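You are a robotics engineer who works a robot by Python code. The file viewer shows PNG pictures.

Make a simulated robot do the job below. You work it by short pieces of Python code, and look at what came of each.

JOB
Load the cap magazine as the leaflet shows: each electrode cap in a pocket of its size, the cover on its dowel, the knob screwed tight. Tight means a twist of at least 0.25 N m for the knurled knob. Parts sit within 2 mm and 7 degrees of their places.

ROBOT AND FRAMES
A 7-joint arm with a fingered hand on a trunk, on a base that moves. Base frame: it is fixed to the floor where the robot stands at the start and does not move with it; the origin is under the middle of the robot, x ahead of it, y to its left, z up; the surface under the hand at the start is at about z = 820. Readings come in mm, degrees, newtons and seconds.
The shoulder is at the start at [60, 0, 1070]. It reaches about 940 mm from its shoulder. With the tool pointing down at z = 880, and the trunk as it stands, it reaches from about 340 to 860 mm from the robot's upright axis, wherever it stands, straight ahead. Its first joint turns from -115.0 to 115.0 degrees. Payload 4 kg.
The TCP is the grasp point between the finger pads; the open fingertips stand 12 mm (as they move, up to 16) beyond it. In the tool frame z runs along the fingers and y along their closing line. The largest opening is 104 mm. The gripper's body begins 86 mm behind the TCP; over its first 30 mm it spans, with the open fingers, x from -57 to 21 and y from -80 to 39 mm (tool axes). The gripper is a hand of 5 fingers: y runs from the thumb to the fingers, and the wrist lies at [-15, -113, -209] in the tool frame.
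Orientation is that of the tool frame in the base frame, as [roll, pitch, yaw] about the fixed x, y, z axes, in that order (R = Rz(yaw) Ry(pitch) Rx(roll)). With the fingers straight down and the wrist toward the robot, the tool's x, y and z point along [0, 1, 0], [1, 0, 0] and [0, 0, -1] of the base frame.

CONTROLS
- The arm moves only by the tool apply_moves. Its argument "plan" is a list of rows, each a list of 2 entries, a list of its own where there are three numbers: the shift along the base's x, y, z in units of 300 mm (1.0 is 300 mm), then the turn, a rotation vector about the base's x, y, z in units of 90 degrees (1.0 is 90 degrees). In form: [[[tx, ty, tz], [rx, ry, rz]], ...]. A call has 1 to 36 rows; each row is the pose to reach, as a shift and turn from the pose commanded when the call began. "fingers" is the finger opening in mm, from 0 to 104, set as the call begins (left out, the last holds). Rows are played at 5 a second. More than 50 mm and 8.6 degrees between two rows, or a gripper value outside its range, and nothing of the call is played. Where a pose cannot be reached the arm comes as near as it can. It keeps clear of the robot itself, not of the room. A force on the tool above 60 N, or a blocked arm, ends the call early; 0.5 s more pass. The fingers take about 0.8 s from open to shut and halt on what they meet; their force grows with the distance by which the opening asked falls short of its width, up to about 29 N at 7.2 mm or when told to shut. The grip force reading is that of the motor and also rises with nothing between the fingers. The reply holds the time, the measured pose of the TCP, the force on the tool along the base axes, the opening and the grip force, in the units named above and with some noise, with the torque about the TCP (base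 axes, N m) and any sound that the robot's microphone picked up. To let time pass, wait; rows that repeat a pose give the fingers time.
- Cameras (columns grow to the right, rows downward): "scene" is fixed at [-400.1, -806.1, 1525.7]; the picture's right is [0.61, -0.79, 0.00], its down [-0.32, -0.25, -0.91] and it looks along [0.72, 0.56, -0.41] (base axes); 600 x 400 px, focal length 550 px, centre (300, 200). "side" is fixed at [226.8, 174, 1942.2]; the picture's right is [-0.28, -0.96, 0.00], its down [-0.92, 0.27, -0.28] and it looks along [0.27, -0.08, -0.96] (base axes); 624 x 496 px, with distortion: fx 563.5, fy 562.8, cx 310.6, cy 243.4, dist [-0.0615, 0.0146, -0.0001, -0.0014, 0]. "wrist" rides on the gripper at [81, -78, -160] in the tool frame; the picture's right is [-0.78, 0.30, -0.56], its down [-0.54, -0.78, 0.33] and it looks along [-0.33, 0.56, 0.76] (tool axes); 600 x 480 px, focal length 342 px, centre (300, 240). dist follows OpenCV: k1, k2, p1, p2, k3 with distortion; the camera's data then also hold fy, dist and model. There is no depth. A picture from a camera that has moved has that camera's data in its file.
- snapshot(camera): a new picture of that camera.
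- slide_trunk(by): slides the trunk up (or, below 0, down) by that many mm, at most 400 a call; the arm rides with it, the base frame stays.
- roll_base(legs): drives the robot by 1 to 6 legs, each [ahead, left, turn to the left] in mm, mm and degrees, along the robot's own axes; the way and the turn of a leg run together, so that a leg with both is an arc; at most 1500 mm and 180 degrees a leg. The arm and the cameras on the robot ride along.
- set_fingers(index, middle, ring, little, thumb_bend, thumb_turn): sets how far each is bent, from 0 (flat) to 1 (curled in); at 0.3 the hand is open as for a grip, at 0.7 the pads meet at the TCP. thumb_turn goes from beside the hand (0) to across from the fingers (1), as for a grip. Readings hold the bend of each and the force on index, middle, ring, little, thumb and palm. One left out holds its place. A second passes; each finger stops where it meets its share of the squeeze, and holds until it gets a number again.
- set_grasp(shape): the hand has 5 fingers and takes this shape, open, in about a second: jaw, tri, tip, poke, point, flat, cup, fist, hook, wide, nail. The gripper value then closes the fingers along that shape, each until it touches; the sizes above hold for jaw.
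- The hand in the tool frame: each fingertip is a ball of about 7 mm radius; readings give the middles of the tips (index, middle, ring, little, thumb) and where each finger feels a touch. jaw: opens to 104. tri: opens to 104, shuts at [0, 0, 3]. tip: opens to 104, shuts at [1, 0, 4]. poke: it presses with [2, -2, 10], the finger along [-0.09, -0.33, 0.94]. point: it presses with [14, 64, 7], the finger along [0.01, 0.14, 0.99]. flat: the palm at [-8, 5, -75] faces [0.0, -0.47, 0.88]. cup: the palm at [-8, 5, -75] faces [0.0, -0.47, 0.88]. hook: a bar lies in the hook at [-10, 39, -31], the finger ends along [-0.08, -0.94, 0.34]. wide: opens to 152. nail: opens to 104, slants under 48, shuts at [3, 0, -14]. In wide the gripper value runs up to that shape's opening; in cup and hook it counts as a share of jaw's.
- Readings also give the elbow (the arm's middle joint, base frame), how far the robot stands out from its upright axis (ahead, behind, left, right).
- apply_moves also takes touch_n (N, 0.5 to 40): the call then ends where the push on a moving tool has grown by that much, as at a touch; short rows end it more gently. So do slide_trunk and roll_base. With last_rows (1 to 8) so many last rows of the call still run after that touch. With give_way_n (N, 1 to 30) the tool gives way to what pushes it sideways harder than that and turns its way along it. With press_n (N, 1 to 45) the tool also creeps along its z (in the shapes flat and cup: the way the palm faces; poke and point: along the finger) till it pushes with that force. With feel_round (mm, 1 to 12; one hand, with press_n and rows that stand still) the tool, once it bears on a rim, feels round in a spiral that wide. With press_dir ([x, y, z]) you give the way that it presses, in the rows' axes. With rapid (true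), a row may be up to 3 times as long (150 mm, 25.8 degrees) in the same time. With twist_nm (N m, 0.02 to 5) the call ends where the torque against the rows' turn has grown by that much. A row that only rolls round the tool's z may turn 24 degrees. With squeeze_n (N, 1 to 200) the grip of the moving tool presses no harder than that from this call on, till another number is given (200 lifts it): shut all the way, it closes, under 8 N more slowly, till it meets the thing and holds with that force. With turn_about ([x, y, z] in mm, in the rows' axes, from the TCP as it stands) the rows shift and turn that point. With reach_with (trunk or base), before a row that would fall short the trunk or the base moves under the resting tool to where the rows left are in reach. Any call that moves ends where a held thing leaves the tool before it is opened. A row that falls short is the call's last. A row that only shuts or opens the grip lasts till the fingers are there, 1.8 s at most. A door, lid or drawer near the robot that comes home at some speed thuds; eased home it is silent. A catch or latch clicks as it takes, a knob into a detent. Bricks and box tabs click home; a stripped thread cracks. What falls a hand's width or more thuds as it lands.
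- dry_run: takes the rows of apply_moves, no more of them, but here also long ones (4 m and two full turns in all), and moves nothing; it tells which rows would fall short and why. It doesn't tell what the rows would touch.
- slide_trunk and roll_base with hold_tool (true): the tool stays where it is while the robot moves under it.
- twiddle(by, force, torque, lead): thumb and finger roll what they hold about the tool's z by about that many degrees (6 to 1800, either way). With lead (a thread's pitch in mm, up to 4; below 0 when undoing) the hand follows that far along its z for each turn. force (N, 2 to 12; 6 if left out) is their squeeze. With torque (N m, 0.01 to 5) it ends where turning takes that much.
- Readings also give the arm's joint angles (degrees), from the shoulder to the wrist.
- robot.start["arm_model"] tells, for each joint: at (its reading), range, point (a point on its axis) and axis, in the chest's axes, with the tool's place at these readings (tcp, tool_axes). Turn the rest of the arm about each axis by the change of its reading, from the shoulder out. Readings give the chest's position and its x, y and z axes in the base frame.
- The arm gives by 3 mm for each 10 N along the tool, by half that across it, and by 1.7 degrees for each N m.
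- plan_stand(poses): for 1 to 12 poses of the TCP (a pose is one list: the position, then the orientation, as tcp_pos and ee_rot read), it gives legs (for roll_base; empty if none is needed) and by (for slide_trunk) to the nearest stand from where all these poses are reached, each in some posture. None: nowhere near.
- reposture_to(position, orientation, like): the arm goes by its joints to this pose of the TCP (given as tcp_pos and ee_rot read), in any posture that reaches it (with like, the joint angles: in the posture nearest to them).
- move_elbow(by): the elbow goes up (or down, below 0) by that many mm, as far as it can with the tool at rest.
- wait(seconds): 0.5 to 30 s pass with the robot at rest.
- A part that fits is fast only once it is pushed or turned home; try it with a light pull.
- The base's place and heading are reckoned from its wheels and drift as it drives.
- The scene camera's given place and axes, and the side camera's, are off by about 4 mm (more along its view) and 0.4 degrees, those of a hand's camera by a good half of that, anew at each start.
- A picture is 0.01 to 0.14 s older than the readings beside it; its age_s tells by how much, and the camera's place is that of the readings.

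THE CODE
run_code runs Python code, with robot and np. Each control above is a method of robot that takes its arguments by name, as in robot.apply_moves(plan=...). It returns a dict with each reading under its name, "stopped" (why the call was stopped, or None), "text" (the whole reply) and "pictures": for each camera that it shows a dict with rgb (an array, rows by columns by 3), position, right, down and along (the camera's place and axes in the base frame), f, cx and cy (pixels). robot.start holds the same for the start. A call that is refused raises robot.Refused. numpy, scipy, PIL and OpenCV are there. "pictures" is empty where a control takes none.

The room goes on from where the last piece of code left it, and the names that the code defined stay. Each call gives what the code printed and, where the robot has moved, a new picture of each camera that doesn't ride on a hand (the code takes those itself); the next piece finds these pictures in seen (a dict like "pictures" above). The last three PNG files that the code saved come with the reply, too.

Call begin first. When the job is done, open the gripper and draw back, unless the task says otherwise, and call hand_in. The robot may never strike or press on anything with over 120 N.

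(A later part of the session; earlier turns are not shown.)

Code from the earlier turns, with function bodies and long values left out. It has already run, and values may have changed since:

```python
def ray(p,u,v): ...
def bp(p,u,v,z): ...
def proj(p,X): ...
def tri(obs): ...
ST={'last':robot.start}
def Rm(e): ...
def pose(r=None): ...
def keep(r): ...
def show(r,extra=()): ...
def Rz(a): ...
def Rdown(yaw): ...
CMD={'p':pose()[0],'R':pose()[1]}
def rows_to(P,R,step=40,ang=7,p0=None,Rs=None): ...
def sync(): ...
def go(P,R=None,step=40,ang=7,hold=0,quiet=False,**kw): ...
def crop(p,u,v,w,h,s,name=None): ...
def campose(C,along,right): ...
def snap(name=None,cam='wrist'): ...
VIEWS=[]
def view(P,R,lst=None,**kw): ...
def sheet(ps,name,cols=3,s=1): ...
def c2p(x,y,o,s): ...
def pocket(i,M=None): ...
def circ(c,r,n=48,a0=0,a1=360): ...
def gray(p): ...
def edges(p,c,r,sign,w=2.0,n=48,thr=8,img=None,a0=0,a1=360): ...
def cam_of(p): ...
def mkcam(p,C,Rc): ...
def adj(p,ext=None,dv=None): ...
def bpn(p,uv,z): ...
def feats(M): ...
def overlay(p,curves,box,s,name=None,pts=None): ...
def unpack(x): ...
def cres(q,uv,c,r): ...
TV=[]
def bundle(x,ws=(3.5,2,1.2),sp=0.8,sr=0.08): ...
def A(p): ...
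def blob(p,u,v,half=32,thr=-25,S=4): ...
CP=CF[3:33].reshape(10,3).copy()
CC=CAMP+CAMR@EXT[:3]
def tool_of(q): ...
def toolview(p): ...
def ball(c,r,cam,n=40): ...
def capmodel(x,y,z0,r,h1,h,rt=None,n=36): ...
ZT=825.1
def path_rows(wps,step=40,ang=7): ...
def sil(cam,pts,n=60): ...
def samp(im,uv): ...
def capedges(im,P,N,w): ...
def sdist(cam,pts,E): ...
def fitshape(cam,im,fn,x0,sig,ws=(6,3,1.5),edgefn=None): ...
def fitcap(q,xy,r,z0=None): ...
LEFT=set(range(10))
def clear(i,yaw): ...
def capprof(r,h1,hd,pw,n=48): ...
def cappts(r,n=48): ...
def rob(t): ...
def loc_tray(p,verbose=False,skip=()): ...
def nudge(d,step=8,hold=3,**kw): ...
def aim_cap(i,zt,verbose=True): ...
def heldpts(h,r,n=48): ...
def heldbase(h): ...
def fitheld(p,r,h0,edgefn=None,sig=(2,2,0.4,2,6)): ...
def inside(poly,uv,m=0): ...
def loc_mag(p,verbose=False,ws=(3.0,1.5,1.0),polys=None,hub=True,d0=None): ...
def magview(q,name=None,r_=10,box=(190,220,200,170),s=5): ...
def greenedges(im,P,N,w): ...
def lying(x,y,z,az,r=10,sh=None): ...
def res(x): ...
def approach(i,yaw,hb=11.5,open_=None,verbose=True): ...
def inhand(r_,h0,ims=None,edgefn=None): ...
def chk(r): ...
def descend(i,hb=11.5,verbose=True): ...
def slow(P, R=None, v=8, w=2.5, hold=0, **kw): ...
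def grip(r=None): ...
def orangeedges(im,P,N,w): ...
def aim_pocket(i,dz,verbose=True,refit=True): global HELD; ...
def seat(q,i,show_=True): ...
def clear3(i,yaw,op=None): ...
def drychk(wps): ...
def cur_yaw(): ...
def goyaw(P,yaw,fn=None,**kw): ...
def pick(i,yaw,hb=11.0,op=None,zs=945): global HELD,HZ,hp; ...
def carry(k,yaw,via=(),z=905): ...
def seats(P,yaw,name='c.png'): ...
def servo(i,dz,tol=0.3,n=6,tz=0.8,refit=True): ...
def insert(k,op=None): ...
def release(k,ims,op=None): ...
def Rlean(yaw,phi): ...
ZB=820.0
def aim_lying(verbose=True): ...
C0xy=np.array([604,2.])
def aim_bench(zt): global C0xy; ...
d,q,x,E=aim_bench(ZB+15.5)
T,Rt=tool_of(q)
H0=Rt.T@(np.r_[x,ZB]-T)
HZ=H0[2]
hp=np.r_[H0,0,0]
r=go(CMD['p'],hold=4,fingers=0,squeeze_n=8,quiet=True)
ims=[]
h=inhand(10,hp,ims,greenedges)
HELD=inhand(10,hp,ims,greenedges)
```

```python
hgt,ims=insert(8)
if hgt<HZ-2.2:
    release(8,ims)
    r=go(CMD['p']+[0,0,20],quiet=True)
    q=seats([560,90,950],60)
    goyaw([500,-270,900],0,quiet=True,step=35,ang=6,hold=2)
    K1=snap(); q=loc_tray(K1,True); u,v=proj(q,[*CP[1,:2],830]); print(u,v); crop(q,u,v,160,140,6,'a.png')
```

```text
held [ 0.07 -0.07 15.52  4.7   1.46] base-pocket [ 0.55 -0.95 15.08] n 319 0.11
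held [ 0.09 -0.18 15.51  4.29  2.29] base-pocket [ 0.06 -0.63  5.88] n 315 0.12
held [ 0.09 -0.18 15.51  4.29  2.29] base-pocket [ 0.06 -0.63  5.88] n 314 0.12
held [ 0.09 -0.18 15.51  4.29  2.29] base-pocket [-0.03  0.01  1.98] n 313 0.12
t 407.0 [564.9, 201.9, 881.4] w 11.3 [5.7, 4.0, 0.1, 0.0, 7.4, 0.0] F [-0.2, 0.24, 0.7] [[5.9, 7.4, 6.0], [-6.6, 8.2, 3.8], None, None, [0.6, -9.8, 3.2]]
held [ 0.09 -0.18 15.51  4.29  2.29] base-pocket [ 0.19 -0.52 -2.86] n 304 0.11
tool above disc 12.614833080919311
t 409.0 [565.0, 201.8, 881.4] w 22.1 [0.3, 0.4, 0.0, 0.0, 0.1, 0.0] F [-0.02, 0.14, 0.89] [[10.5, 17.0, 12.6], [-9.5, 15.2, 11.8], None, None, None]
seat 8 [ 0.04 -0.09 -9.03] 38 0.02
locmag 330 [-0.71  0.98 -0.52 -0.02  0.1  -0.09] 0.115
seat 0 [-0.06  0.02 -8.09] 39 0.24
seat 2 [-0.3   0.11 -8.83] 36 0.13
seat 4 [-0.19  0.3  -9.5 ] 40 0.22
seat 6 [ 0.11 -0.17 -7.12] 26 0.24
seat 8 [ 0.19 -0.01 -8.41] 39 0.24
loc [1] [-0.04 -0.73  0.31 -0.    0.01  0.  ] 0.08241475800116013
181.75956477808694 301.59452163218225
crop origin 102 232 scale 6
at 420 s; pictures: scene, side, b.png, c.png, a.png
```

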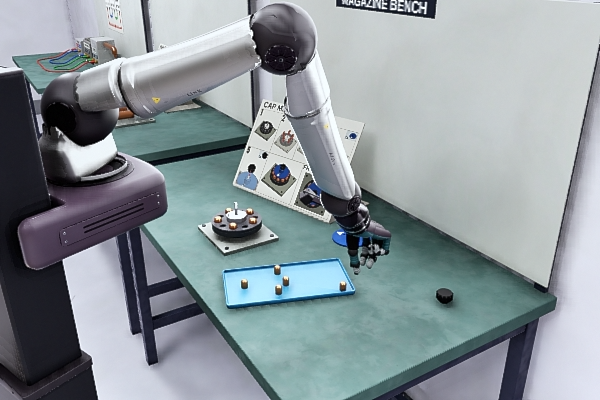

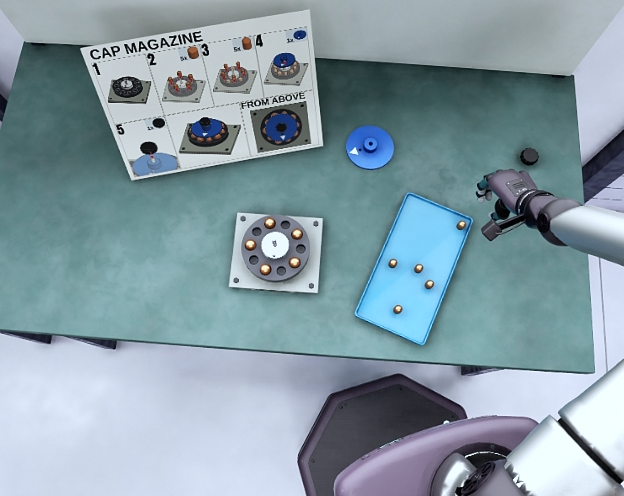

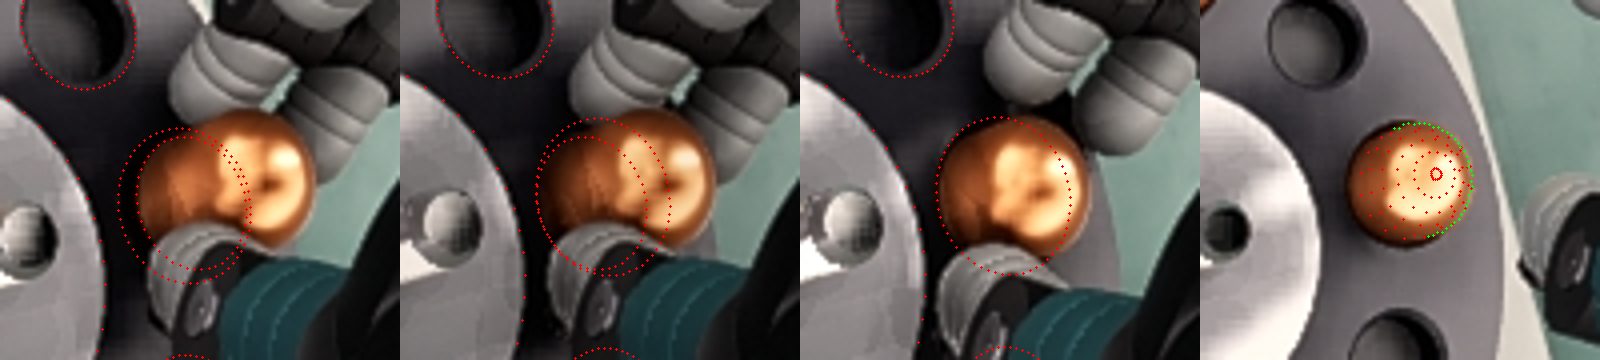

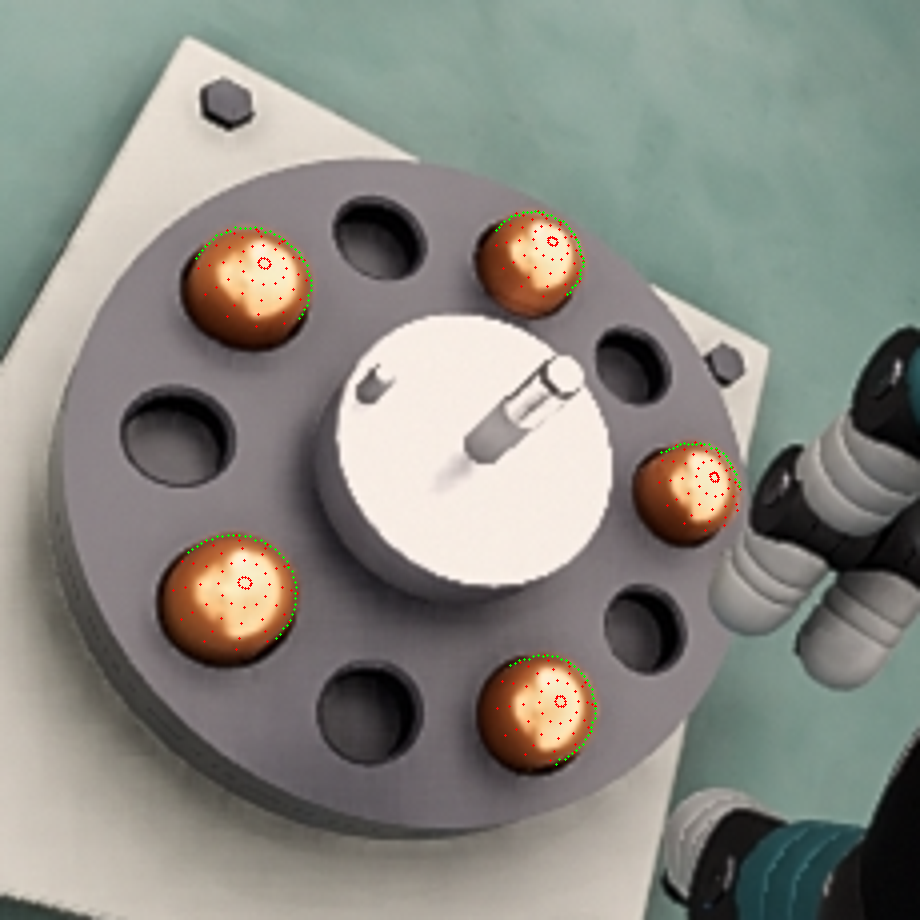

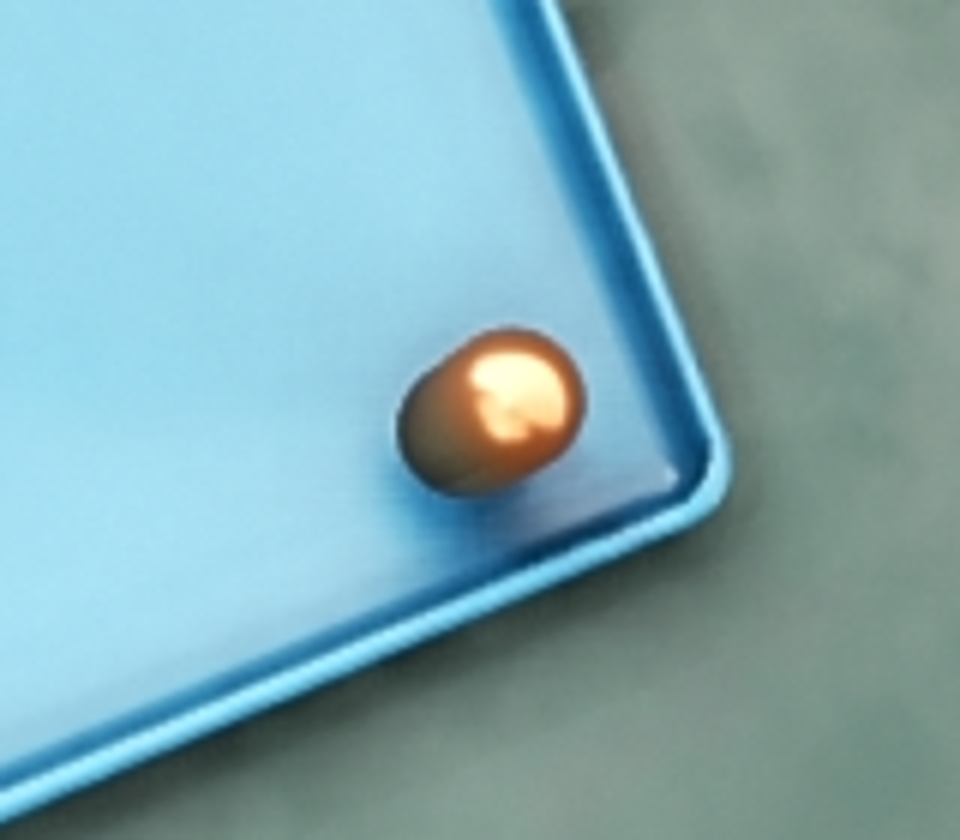

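```python
o=(102,232)
def cb(x,y,z): return bp(q,*c2p(x,y,o,6),z)[:2]
def ld(a,b,c):
    t=(b-a)/np.linalg.norm(b-a); return t[0]*(c-a)[1]-t[1]*(c-a)[0], np.degrees(np.arctan2(t[1],t[0]))
c=CP[1,:2]
print('floor end',ld(cb(490,0,ZT),cb(662,440,ZT),c),'floor side',ld(cb(640,505,ZT),cb(0,762,ZT),c))
for z in (830,832,834,836):
    print(z,'rim end',ld(cb(548,0,z),cb(718,430,z),c),'rim side',ld(cb(670,524,z),cb(0,812,z),c))
q5=A(VIEWS[4]); 
print(tri([(q,*c2p(722,480,o,6)),(A(TV[1]),191,447),(A(TV[0]),320,397),(q5,*c2p(590,322,(310,125),8))]))
TE=[(np.array([379.5,38.3]),np.array([589.9,-145.5])),(cb(548,0,832),cb(718,430,832)),(cb(670,524,832),np.array([285,-71.])),(np.array([285,-71.]),np.array([379.5,38.3]))]
print('   ',list(range(-180,181,15)))
for i in sorted(LEFT): print(i,CP[i],[int(round(clear3(i,y,21))) for y in range(-180,181,15)])
```

```text
floor end (np.float64(-20.674268872867753), np.float64(-130.4455549594342)) floor side (np.float64(-15.206455223297093), np.float64(138.47354462069165))
830 rim end (np.float64(-25.460363581744836), np.float64(-130.3809243789134)) rim side (np.float64(-18.801278979342676), np.float64(139.2976885987776))
832 rim end (np.float64(-24.558862761436913), np.float64(-130.3809243789134)) rim side (np.float64(-18.786302171190442), np.float64(139.2976885987776))
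834 rim end (np.float64(-23.657361941129032), np.float64(-130.3809243789133)) rim side (np.float64(-18.77132536303822), np.float64(139.2976885987776))
836 rim end (np.float64(-22.755861120821162), np.float64(-130.38092437891336)) rim side (np.float64(-18.756348554885996), np.float64(139.29768859877754))
(array([ 500.73, -256.75,  830.42]), [[-1.1, 0.6], [0.2, 0.6], [0.8, -1.0], [-0.1, 0.2]])
    [-180, -165, -150, -135, -120, -105, -90, -75, -60, -45, -30, -15, 0, 15, 30, 45, 60, 75, 90, 105, 120, 135, 150, 165, 180]
1 [ 494.38 -229.45    8.  ] [-9, -8, -8, -8, -9, -8, -9, -8, -5, -3, -3, -4, -4, -6, -8, -9, -9, -7, -5, -1, -2, -3, -3, -6, -9]
4 [457.38 -65.85   8.  ] [6, 3, 1, 0, 0, 1, 4, 7, 12, 10, 6, 2, 0, -1, -1, 0, -1, -1, -1, 1, 4, 8, 13, 9, 6]
5 [ 432.42 -112.81    8.  ] [1, 4, 1, 1, 4, 9, 14, 20, 21, 16, 10, 5, 1, 0, 1, 5, 11, 15, 15, 17, 14, 8, 3, 1, 1]
6 [ 394.98 -122.5     8.  ] [1, 0, 1, 5, 6, 5, 6, 7, 11, 8, 3, 1, 1, 4, 1, 1, 4, 8, 11, 14, 18, 16, 10, 5, 1]
9 [365.24 -44.97   8.  ] [16, 17, 20, 24, 29, 26, 22, 19, 17, 16, 16, 18, 20, 24, 28, 27, 23, 19, 16, 15, 15, 17, 16, 15, 16]
at 420 s; pictures: none, as the robot has not moved
```

```python
def pick(i,yaw,hb=11.0,op=None,zs=945,sq=7,off=(0,0)):
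    global HELD,HZ,hp
    r_=CP[i,2]; op=op or 2*r_+8
    if CMD['p'][2]<zs-5: go([CMD['p'][0],CMD['p'][1],zs],quiet=True)
    r=goyaw([CP[i,0],CP[i,1],zs],yaw,fingers=op,quiet=True,step=35,ang=6)
    r=go([CP[i,0],CP[i,1],866],hold=3,quiet=True,step=25); assert not r['stopped']; print(r['joint angles'],r['grip_width'])
    zt=ZT+hb+4.5; o3=Rdown(yaw)@[off[0],off[1],0]
    d,q,x,E=aim_cap(i,857,False); r=nudge(d+o3); assert not r['stopped']
    d,q,x,E=aim_cap(i,zt+3,False); r=nudge(d+o3,step=3,touch_n=2.5); assert not r['stopped']
    for k in range(5):
        d,q,x,E=aim_cap(i,zt,k==0); d=d+o3
        if np.abs(d).max()<0.55 or k==4: break
        r=nudge(d*[0.7,0.7,0.9],step=2,touch_n=2.5); assert not r['stopped']
    T,Rt=tool_of(q); H0=Rt.T@(np.r_[x,ZT]-T); print('before',H0,'tcp z',ST['last']['tcp_pos'][2])
    r=go(CMD['p'],hold=4,fingers=0,squeeze_n=sq,quiet=True); grip(r); print(r['fingertips'][:2])
    LEFT.discard(i); ims=[]
    hp=np.r_[H0,0,0]; h=inhand(r_,hp,ims); hp[:2]=h[:2]; HZ=H0[2]
    slow(CMD['p']+[0,0,6],v=2); inhand(r_,hp,ims)
    slow([CMD['p'][0],CMD['p'][1],868],v=6); HELD=inhand(r_,hp,ims)
    sheet(ims,'b.png',3)
pick(4,-58,op=23,sq=6)
```

```text
[-6.0, 68.6, -1.9, 111.4, 62.4, -35.5, 1.0] 20.5
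loc [1, 4, 9] [-0.33 -1.75  0.42 -0.01 -0.07 -0.08] 0.2032438507508786
cap [457.38 -65.77] 61 0.18 tool [456.65 -65.91 843.42] d [ 0.73  0.14 -2.82]
before [ 0.43  0.08 15.7 ] tcp z 840.5
t 432.7 [456.7, -63.7, 840.4] w 7.0 [2.2, 2.4, 0.1, 0.1, 4.5, 0.0] F [0.1, -0.21, 0.04] [[5.9, 6.7, 3.7], [-6.6, 7.7, 3.3], None, None, [-0.6, -6.8, 3.3]]
[[9.3, 11.0, 3.8], [-8.9, 11.3, 3.9]]
t 432.7 h [ 0.52  0.71 15.78  0.1  -2.26] 21 0.12 w 7.0 [2.2, 2.4, 0.1, 0.1, 4.5, 0.0] [9.3, 11.0, 3.8] [0.5, -13.3, 3.6] [[5.9, 6.7, 3.7], [-6.6, 7.7, 3.3], None, None, [-0.6, -6.8, 3.3]]
t 434.3 h [ 0.34  0.74 15.8   0.78 -2.01] 28 0.09 w 7.0 [2.1, 2.6, 0.0, 0.0, 4.6, 0.0] [9.3, 11.0, 3.8] [0.5, -13.3, 3.6] [[6.0, 5.5, 4.6], [-5.9, 6.6, 3.7], None, None, [0.3, -7.0, 3.0]]
t 436.2 h [ 0.14  0.74 15.81 -0.74 -3.76] 28 0.09 w 6.3 [2.9, 2.9, 0.1, 0.0, 5.3, 0.0] [7.5, 10.8, 4.5] [-0.5, -13.3, 3.5] [[5.6, 6.1, 4.1], [-6.2, 6.6, 4.0], None, None, [-1.1, -7.0, 3.0]]
at 436 s; pictures: scene, side, b.png
```

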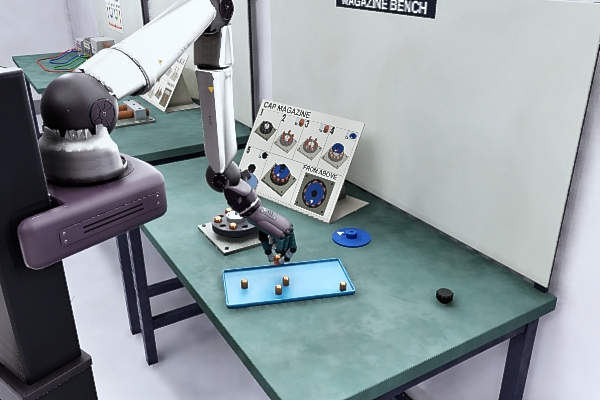

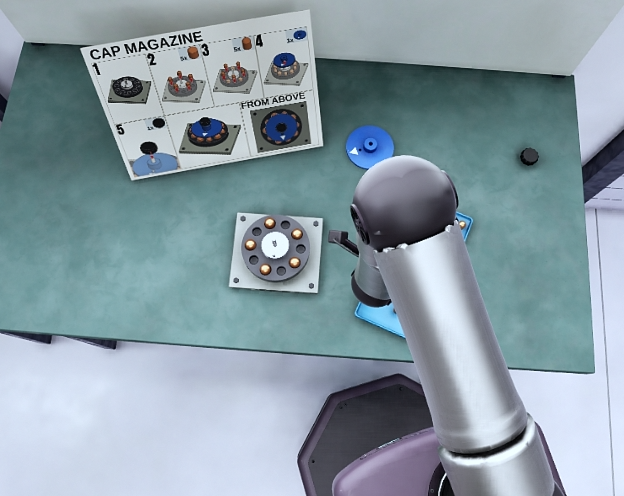

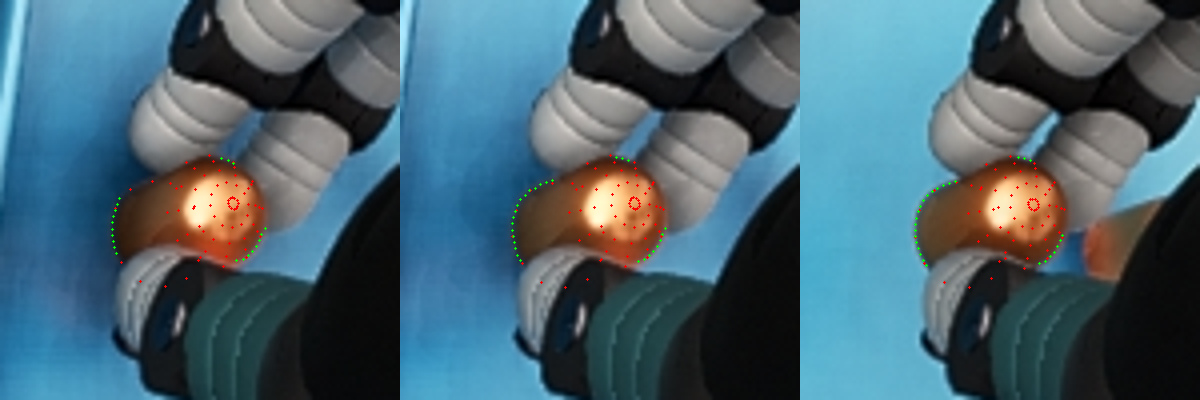

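```python
DEPTH=8.7
carry(3,-78,via=[(510,40,-78)])
```

```text
t 445.2 [529.5, 107.1, 905.3] w 6.3 [2.8, 2.0, 0.0, 0.0, 4.6, 0.1] F [-0.8, 0.2, -0.6] [[5.2, 6.8, 4.2], [-5.4, 7.8, 3.9], None, None, [1.1, -6.3, 3.1]]
[-16.8, 68.9, 13.4, 85.4, 117.1, -57.6, -29.0]
held [ 0.54  0.34 15.71 -1.47 -0.08] base-pocket [ 0.53 -0.31 15.17] n 270 0.12
at 447 s; pictures: scene, side, a.png
```

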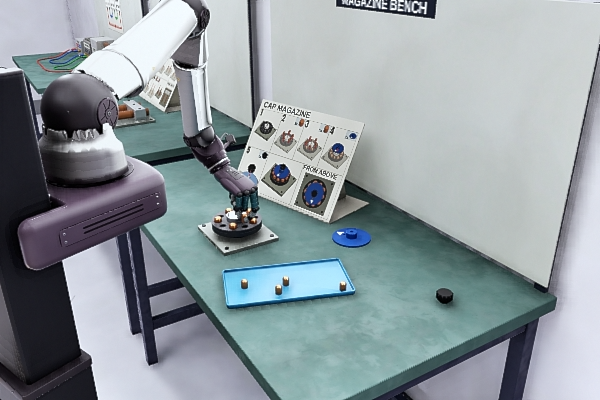

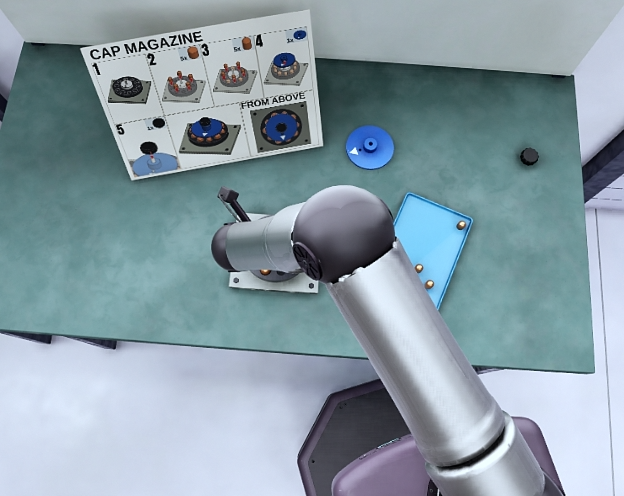

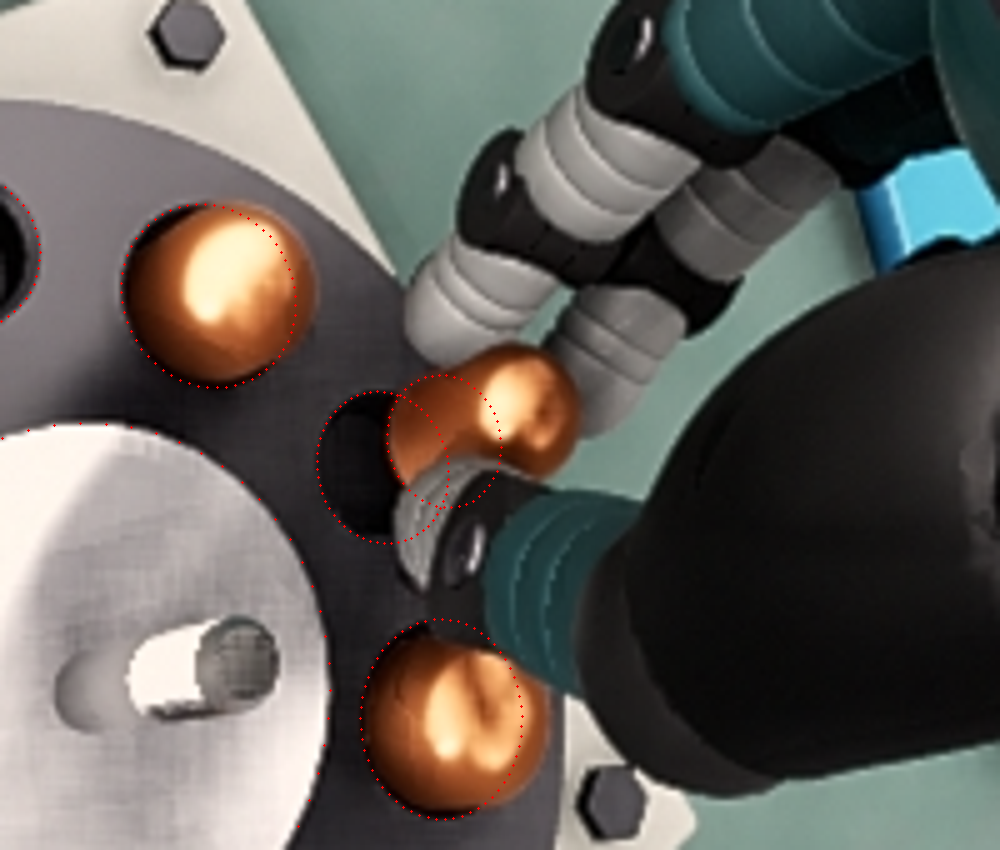

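```python
hgt,ims=insert(3)
if hgt<HZ-2.2: release(3,ims,op=17)
```

```text
held [ 0.52  0.34 15.71 -1.38  0.21] base-pocket [ 0.57 -0.29 15.15] n 272 0.12
held [ 0.58  0.35 15.71 -1.66 -0.87] base-pocket [-0.   -0.63  5.47] n 254 0.11
held [ 0.58  0.35 15.71 -1.66 -0.87] base-pocket [-0.   -0.62  5.48] n 254 0.12
held [ 0.58  0.35 15.71 -1.66 -0.87] base-pocket [ 0.22 -0.29  2.32] n 259 0.12
time_s:451.8 | stopped:stopped in row 10: the force on the tool changed by as much as was asked; the commanded pose now lies on the row's line, as far along as the tool got | tcp_pos:[529.3, 107.4, 879.4] | ee_rot:[179.9, 0.6, 12.0] | contact_force:[0.1, 0.1, 0.0] | torque:[0.01, 0.02, -0.04] | grip_width:6.2 | gripper_force:3.8 | finger forces:[2.5, 2.3, 0.0, 0.0, 4.7, 0.0]
t 451.8 [529.3, 107.4, 879.4] w 6.2 [2.5, 2.3, 0.0, 0.0, 4.7, 0.0] F [0.1, 0.1, 0.0] [[5.8, 5.9, 4.5], [-6.2, 6.3, 4.2], None, None, [0.6, -6.9, 3.9]]
held [ 0.58  0.35 15.71 -1.66 -0.87] base-pocket [-0.2   0.11 -2.9 ] n 253 0.12
tool above disc 12.813004174862613
t 454.1 [529.2, 107.5, 879.6] w 18.4 [0.0, 0.0, 0.1, 0.1, 0.1, 0.0] F [-0.07, 0.02, 0.26] None
seat 3 [ 0.39 -0.22 -8.25] 39 0.25
at 457 s; pictures: scene, side, b.png
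```

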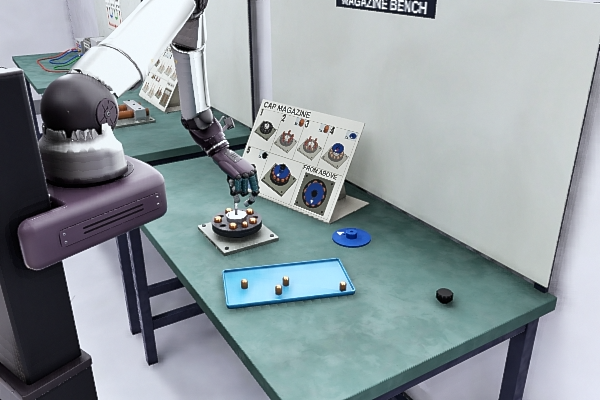

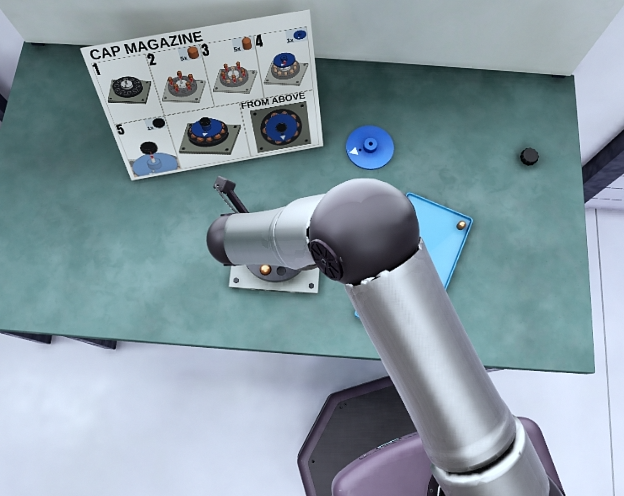

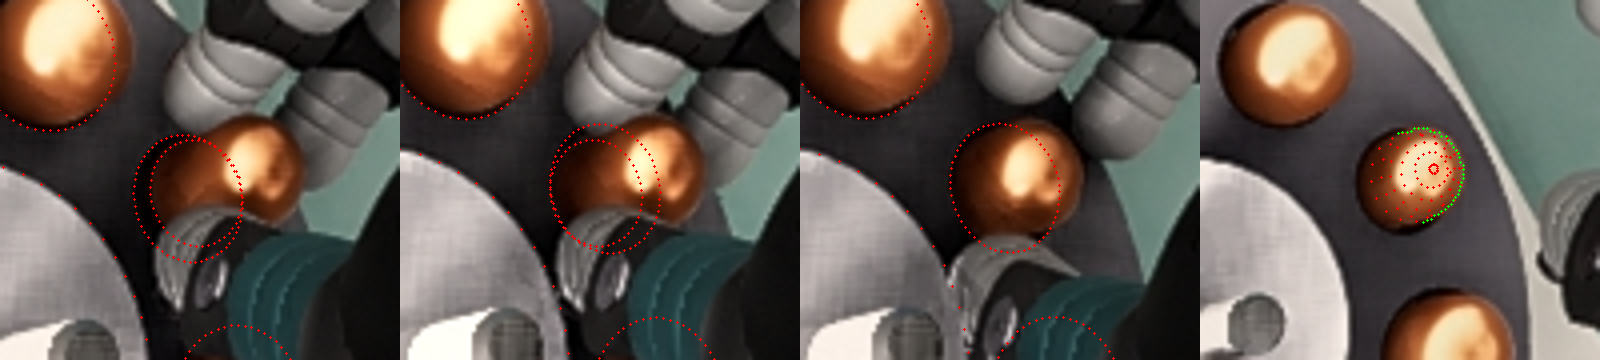

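```python
pick(1,-43,hb=11.5,op=22,sq=6,off=(0.3,-1.0))
```

```text
[27.9, 68.6, 2.6, 103.3, 23.0, -30.4, -8.7] 24.0
loc [1] [-0.55 -1.11  0.85 -0.    0.01  0.  ] 0.08686930777473323
cap [ 494.37 -229.44] 33 0.1 tool [ 494.52 -227.93  844.58] d [-0.15 -1.51 -3.48]
time_s:466.4 | stopped:stopped in row 5: the force on the tool changed by as much as was asked; the commanded pose now lies on the row's line, as far along as the tool got | tcp_pos:[493.3, -228.0, 840.1] | ee_rot:[179.9, 0.1, 47.0] | contact_force:[-0.8, 0.2, 2.4] | torque:[-0.02, -0.02, 0.01] | grip_width:23.2 | gripper_force:0.1 | finger forces:[0.5, 1.5, 0.0, 0.1, 0.0, 0.0]
Traceback (most recent call last):
  File "code58", line 2, in <module>
    pick(1,-43,hb=11.5,op=22,sq=6,off=(0.3,-1.0))
    ~~~~^^^^^^^^^^^^^^^^^^^^^^^^^^^^^^^^^^^^^^^^^
  File "code55", line 14, in pick
    r=nudge(d*[0.7,0.7,0.9],step=2,touch_n=2.5); assert not r['stopped']
                                                        ^^^^^^^^^^^^^^^^
AssertionError
at 466 s; pictures: scene, side
```

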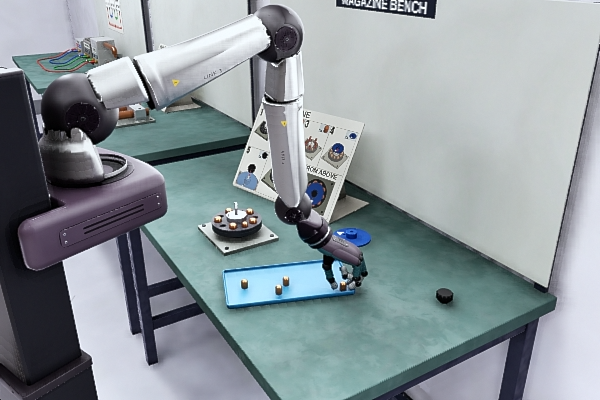

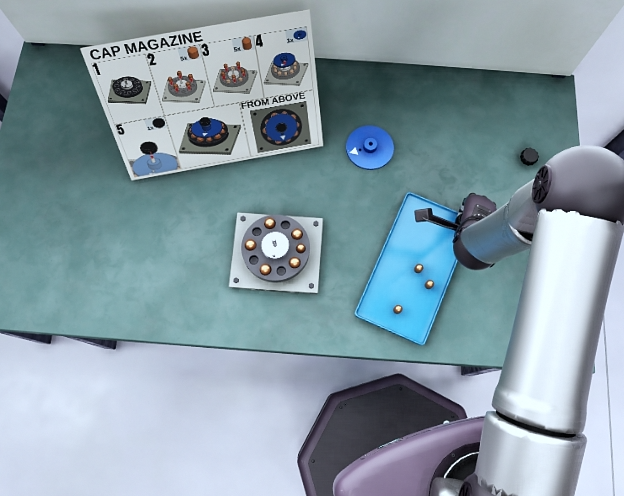

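```python
grip(); print(ST['last']['fingertips'])
d,q,x,E=aim_cap(1,ZT+16,True)
overlay(q,[cappts(8)[::3]+[*x,ZT]],(220,230,150,140),6,'a.png',E);
```

```text
t 466.4 [493.3, -228.0, 840.1] w 23.2 [0.5, 1.5, 0.0, 0.1, 0.0, 0.0] F [-0.27, 0.75, 2.15] [[6.9, 22.9, 7.7], [-8.6, 23.9, 7.5], None, None, None]
[[9.4, 16.7, 4.4], [-8.6, 18.8, 5.0], [-25.2, -6.9, -56.0], [-35.6, -8.4, -62.3], [-1.1, -19.0, 1.9]]
loc [] [0. 0. 0. 0. 0. 0.] 0.0
cap [ 493.39 -227.9 ] 24 0.03 tool [ 492.78 -227.75  840.02] d [ 0.61 -0.14  1.08]
at 466 s; pictures: a.png
```

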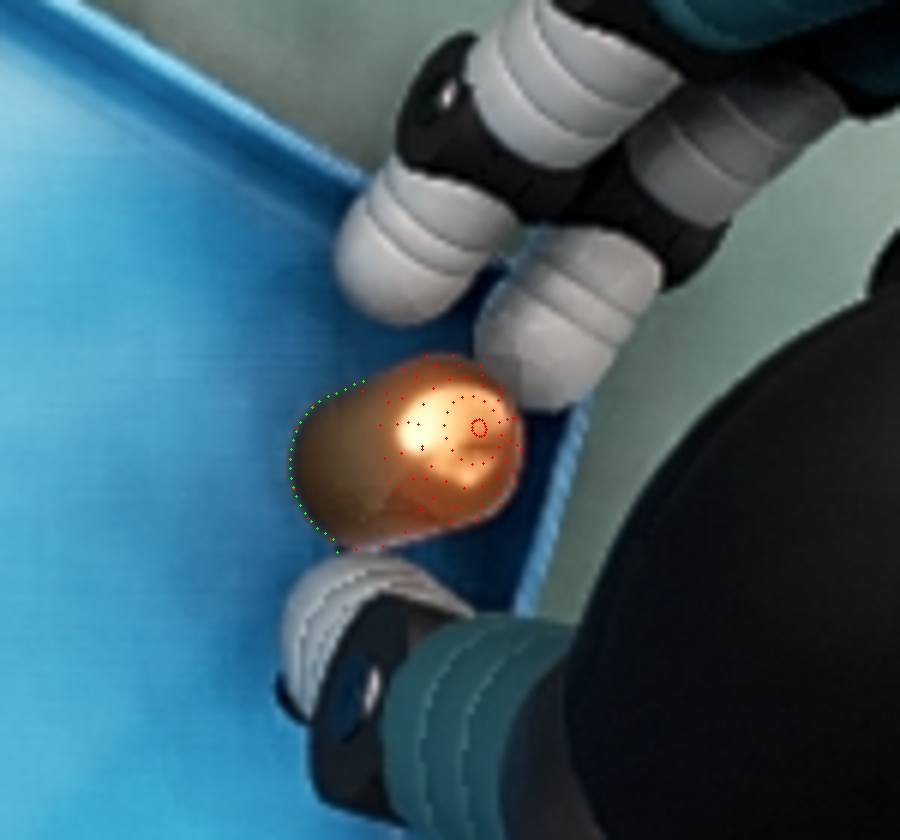

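```python
def close_lift(i,H0,sq=6):
    global HELD,HZ,hp
    r_=CP[i,2]
    r=go(CMD['p'],hold=4,fingers=0,squeeze_n=sq,quiet=True); grip(r)
    LEFT.discard(i); ims=[]
    hp=np.r_[H0,0,0]; h=inhand(r_,hp,ims); hp[:2]=h[:2]; HZ=H0[2]
    slow(CMD['p']+[0,0,8],v=2); inhand(r_,hp,ims)
    slow([CMD['p'][0],CMD['p'][1],868],v=6); HELD=inhand(r_,hp,ims)
    sheet(ims,'b.png',3)
T,Rt=tool_of(q); H0=Rt.T@(np.r_[x,ZT]-T); print(H0); H0=H0+(H0-CC)/(H0-CC)[2]*0.6; print(H0)
close_lift(1,H0)
carry(5,-6,via=[(600,60,-6)])
```

```text
[ 0.31  0.54 14.92]
[ 0.04  0.81 15.52]
t 468.5 [494.8, -226.5, 839.5] w 7.5 [2.0, 2.7, 0.0, 0.1, 4.4, 0.2] F [-0.06, 0.09, 0.41] [[4.0, 5.5, 5.0], [-5.9, 5.6, 4.0], None, None, [-1.2, -8.0, 3.1]]
t 468.5 h [-0.09 -0.44 15.57  0.76 -1.45] 12 0.06 w 7.5 [2.0, 2.7, 0.0, 0.1, 4.4, 0.2] [9.3, 9.2, 4.3] [0.0, -14.2, 2.9] [[4.0, 5.5, 5.0], [-5.9, 5.6, 4.0], None, None, [-1.2, -8.0, 3.1]]
t 470.0 h [-0.74 -0.27 15.58 -1.48  0.36] 22 0.09 w 7.3 [2.5, 4.0, 0.0, 0.0, 5.5, 0.0] [9.3, 9.2, 4.3] [-1.0, -13.8, 2.7] [[4.4, 5.8, 4.0], [-6.4, 5.8, 3.9], None, None, [-1.0, -7.7, 2.6]]
t 471.7 h [-0.86 -0.1  15.48  0.05 -0.41] 16 0.06 w 9.5 [2.6, 4.1, 0.0, 0.1, 5.7, 0.0] [9.3, 9.2, 4.3] [-0.3, -13.8, 3.0] [[4.1, 6.1, 3.1], [-5.6, 4.2, 3.5], None, None, [-1.3, -7.9, 3.7]]
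t 487.0 [587.7, 123.4, 905.2] w 7.7 [2.6, 4.4, 0.0, 0.0, 5.4, 0.1] F [0.1, -1.2, 0.1] [[5.7, 5.6, 4.0], [-6.5, 5.4, 3.8], None, None, [-1.0, -8.9, 3.1]]
[-13.0, 64.5, 4.0, 96.8, 43.1, -22.8, -26.2]
held fit poor 47 0.4001577865288368
held [-0.86 -0.1  15.48  0.05 -0.41] base-pocket [ 0.86 -1.9  13.85] n 281 0.11
at 489 s; pictures: scene, side, b.png, a.png
```

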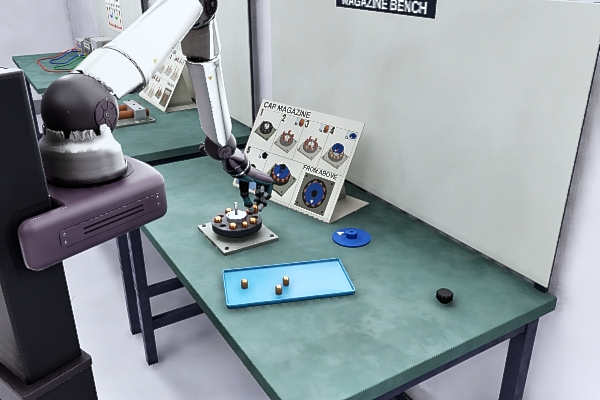

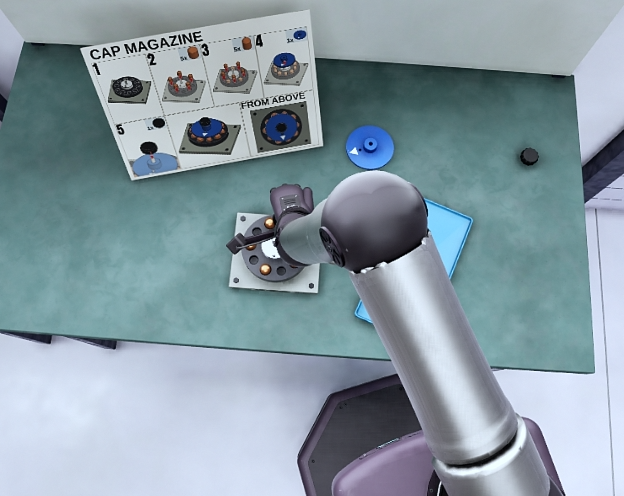

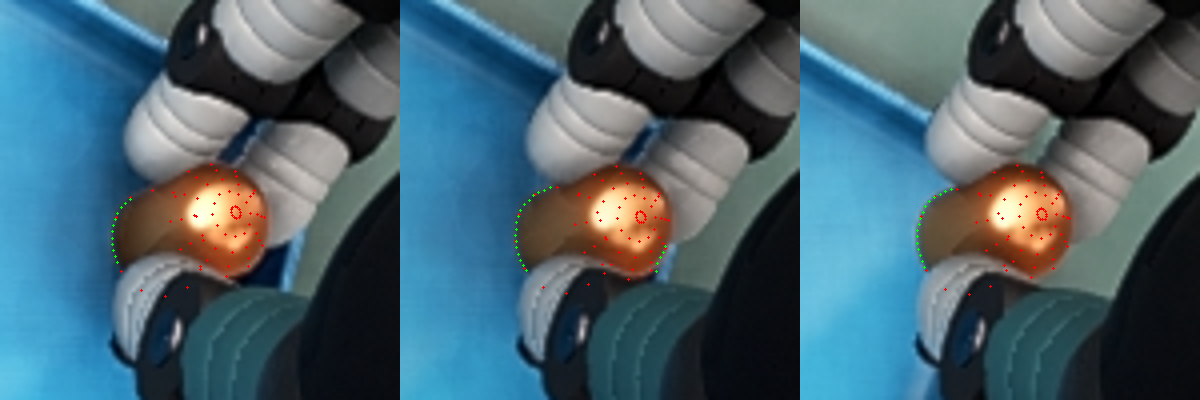

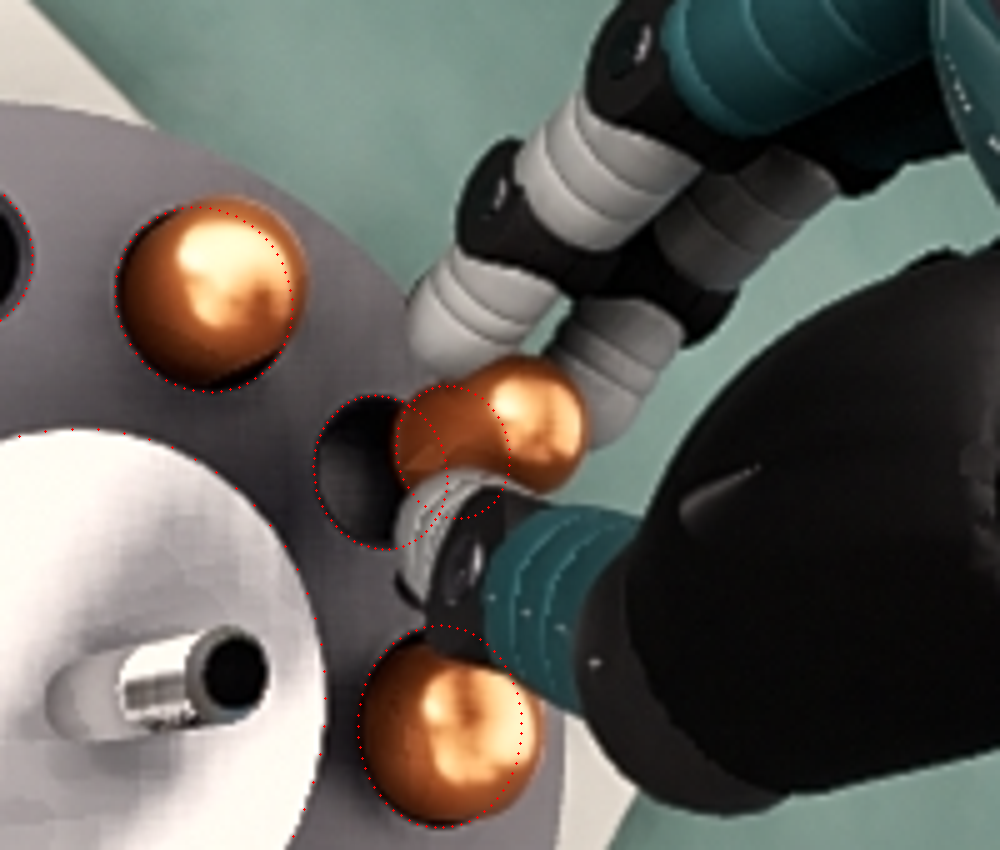

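```python
hgt,ims=insert(5)
if hgt<HZ-2.2: release(5,ims,op=17)
```

```text
held fit poor 47 0.4465208750471703
held [-0.86 -0.1  15.48  0.05 -0.41] base-pocket [ 0.86 -1.9  13.84] n 280 0.11
held fit poor 48 0.41112898947969256
held [-0.86 -0.1  15.48  0.05 -0.41] base-pocket [-0.35  1.06  6.79] n 269 0.1
held fit poor 48 0.3699298289347439
held [-0.86 -0.1  15.48  0.05 -0.41] base-pocket [ 0.53 -0.44  6.86] n 268 0.1
held [-0.86 -0.1  15.48  0.05 -0.41] base-pocket [ 0.53 -0.44  6.86] n 268 0.1
held [-0.86 -0.1  15.48  0.05 -0.41] base-pocket [ 0.13 -0.1   1.02] n 264 0.09
held [-0.86 -0.1  15.48  0.05 -0.41] base-pocket [-0.32 -0.38  2.3 ] n 266 0.1
held [-0.86 -0.1  15.48  0.05 -0.41] base-pocket [-0.12 -0.03  2.4 ] n 263 0.11
time_s:496.9 | stopped:stopped in row 10: the force on the tool changed by as much as was asked; the commanded pose now lies on the row's line, as far along as the tool got | tcp_pos:[587.4, 124.0, 880.9] | ee_rot:[-180.0, 0.2, 84.1] | contact_force:[0.6, -1.2, 0.5] | torque:[0.0, 0.0, 0.0] | grip_width:7.8 | gripper_force:5.8 | finger forces:[2.7, 5.3, 0.1, 0.1, 5.0, 0.0]
t 496.9 [587.4, 124.0, 880.9] w 7.8 [2.7, 5.3, 0.1, 0.1, 5.0, 0.0] F [0.6, -1.2, 0.5] [[3.9, 6.4, 3.7], [-5.8, 6.2, 4.7], None, None, [-1.5, -8.6, 3.1]]
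held [-0.86 -0.1  15.48  0.05 -0.41] base-pocket [ 0.19  0.17 -2.59] n 262 0.1
tool above disc 12.893306678475028
t 498.6 [587.4, 124.1, 881.3] w 16.5 [0.1, 0.1, 0.1, 0.1, 0.2, 0.0] F [0.24, -0.29, -0.04] None
seat 5 [-0.05 -0.05 -9.5 ] 40 0.25
at 502 s; pictures: scene, side, b.png
```

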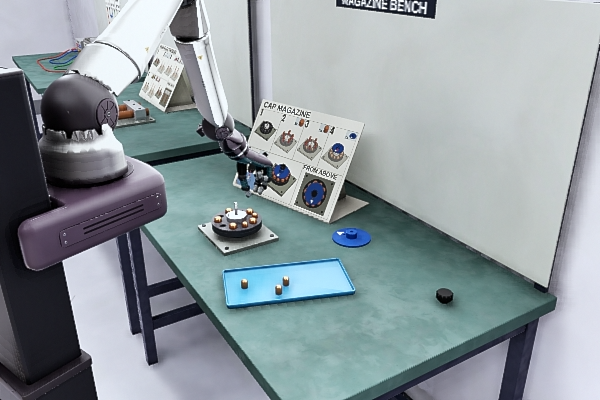

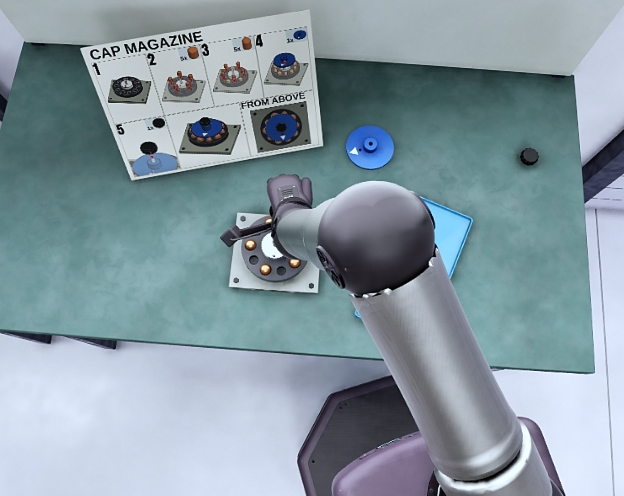

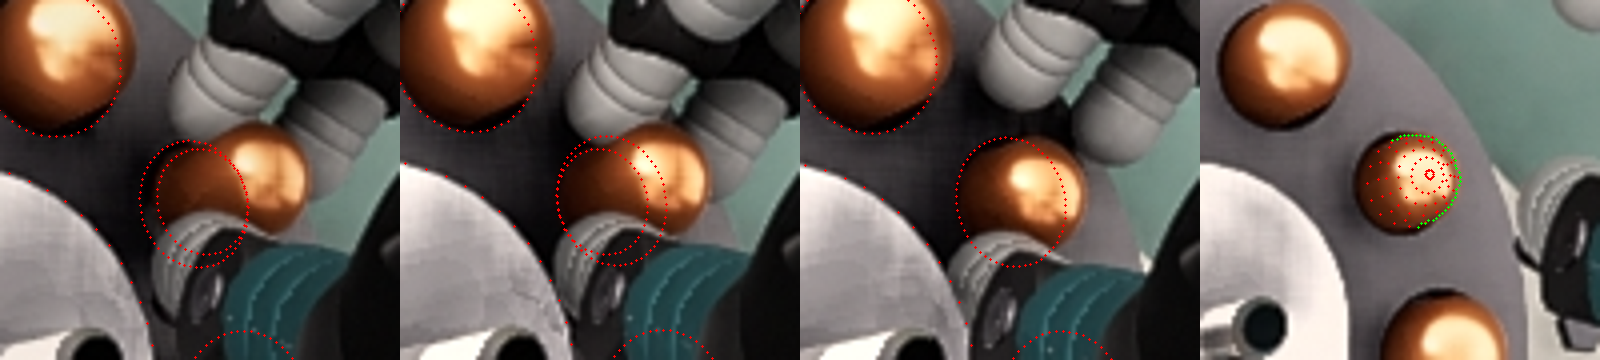

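```python
pick(5,62,op=23,sq=6)
carry(7,66,via=[(630,100,66),(625,185,66)])
```

```text
[75.9, 90.4, 50.9, 99.3, -50.3, 28.5, -73.8] 21.4
loc [5, 6, 9] [ 0.42 -1.29  1.03 -0.02  0.03 -0.02] 0.14845073763811853
cap [ 432.55 -112.62] 50 0.39 tool [ 433.71 -113.17  843.38] d [-1.17  0.55 -2.78]
before [ 0.08  0.05 15.19] tcp z 839.0
t 513.1 [431.0, -111.0, 838.9] w 9.0 [2.6, 3.0, 0.0, 0.1, 4.9, 0.0] F [0.09, -0.15, 0.02] [[6.3, 7.0, 3.4], [-5.3, 7.2, 3.7], None, None, [1.4, -6.9, 3.1]]
[[9.6, 10.9, 4.1], [-9.7, 12.0, 4.1]]
t 513.1 h [ 0.43  1.71 15.14  0.01 -2.69] 9 0.08 w 9.0 [2.6, 3.0, 0.0, 0.1, 4.9, 0.0] [9.6, 10.9, 4.1] [0.2, -12.4, 3.4] [[6.3, 7.0, 3.4], [-5.3, 7.2, 3.7], None, None, [1.4, -6.9, 3.1]]
t 514.6 h [ 0.27  1.48 15.23  0.7  -4.81] 15 0.15 w 6.8 [3.1, 3.4, 0.1, 0.0, 5.6, 0.0] [9.6, 10.9, 4.1] [0.2, -12.4, 3.4] [[5.6, 6.9, 4.0], [-4.5, 6.7, 4.5], None, None, [0.2, -5.5, 3.1]]
t 516.2 h [ 0.08  1.63 15.24  0.71 -3.32] 26 0.06 w 6.8 [3.2, 3.4, 0.0, 0.0, 5.7, 0.1] [9.6, 10.9, 4.1] [0.2, -12.4, 3.4] [[6.4, 7.6, 4.0], [-5.2, 7.2, 3.5], None, None, [-0.6, -6.0, 2.9]]
t 533.6 [589.6, 182.7, 904.4] w 7.2 [3.4, 3.9, 0.1, 0.0, 5.7, 0.0] F [0.6, 1.1, -0.1] [[6.2, 7.0, 4.1], [-5.3, 7.5, 3.6], None, None, [0.0, -7.2, 3.2]]
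[23.9, 83.1, 50.1, 82.1, -44.4, 18.1, -41.7]
held [ 0.19  1.15 15.18  0.44  0.69] base-pocket [-0.43  1.75 13.9 ] n 270 0.1
at 535 s; pictures: scene, side, b.png, a.png
```

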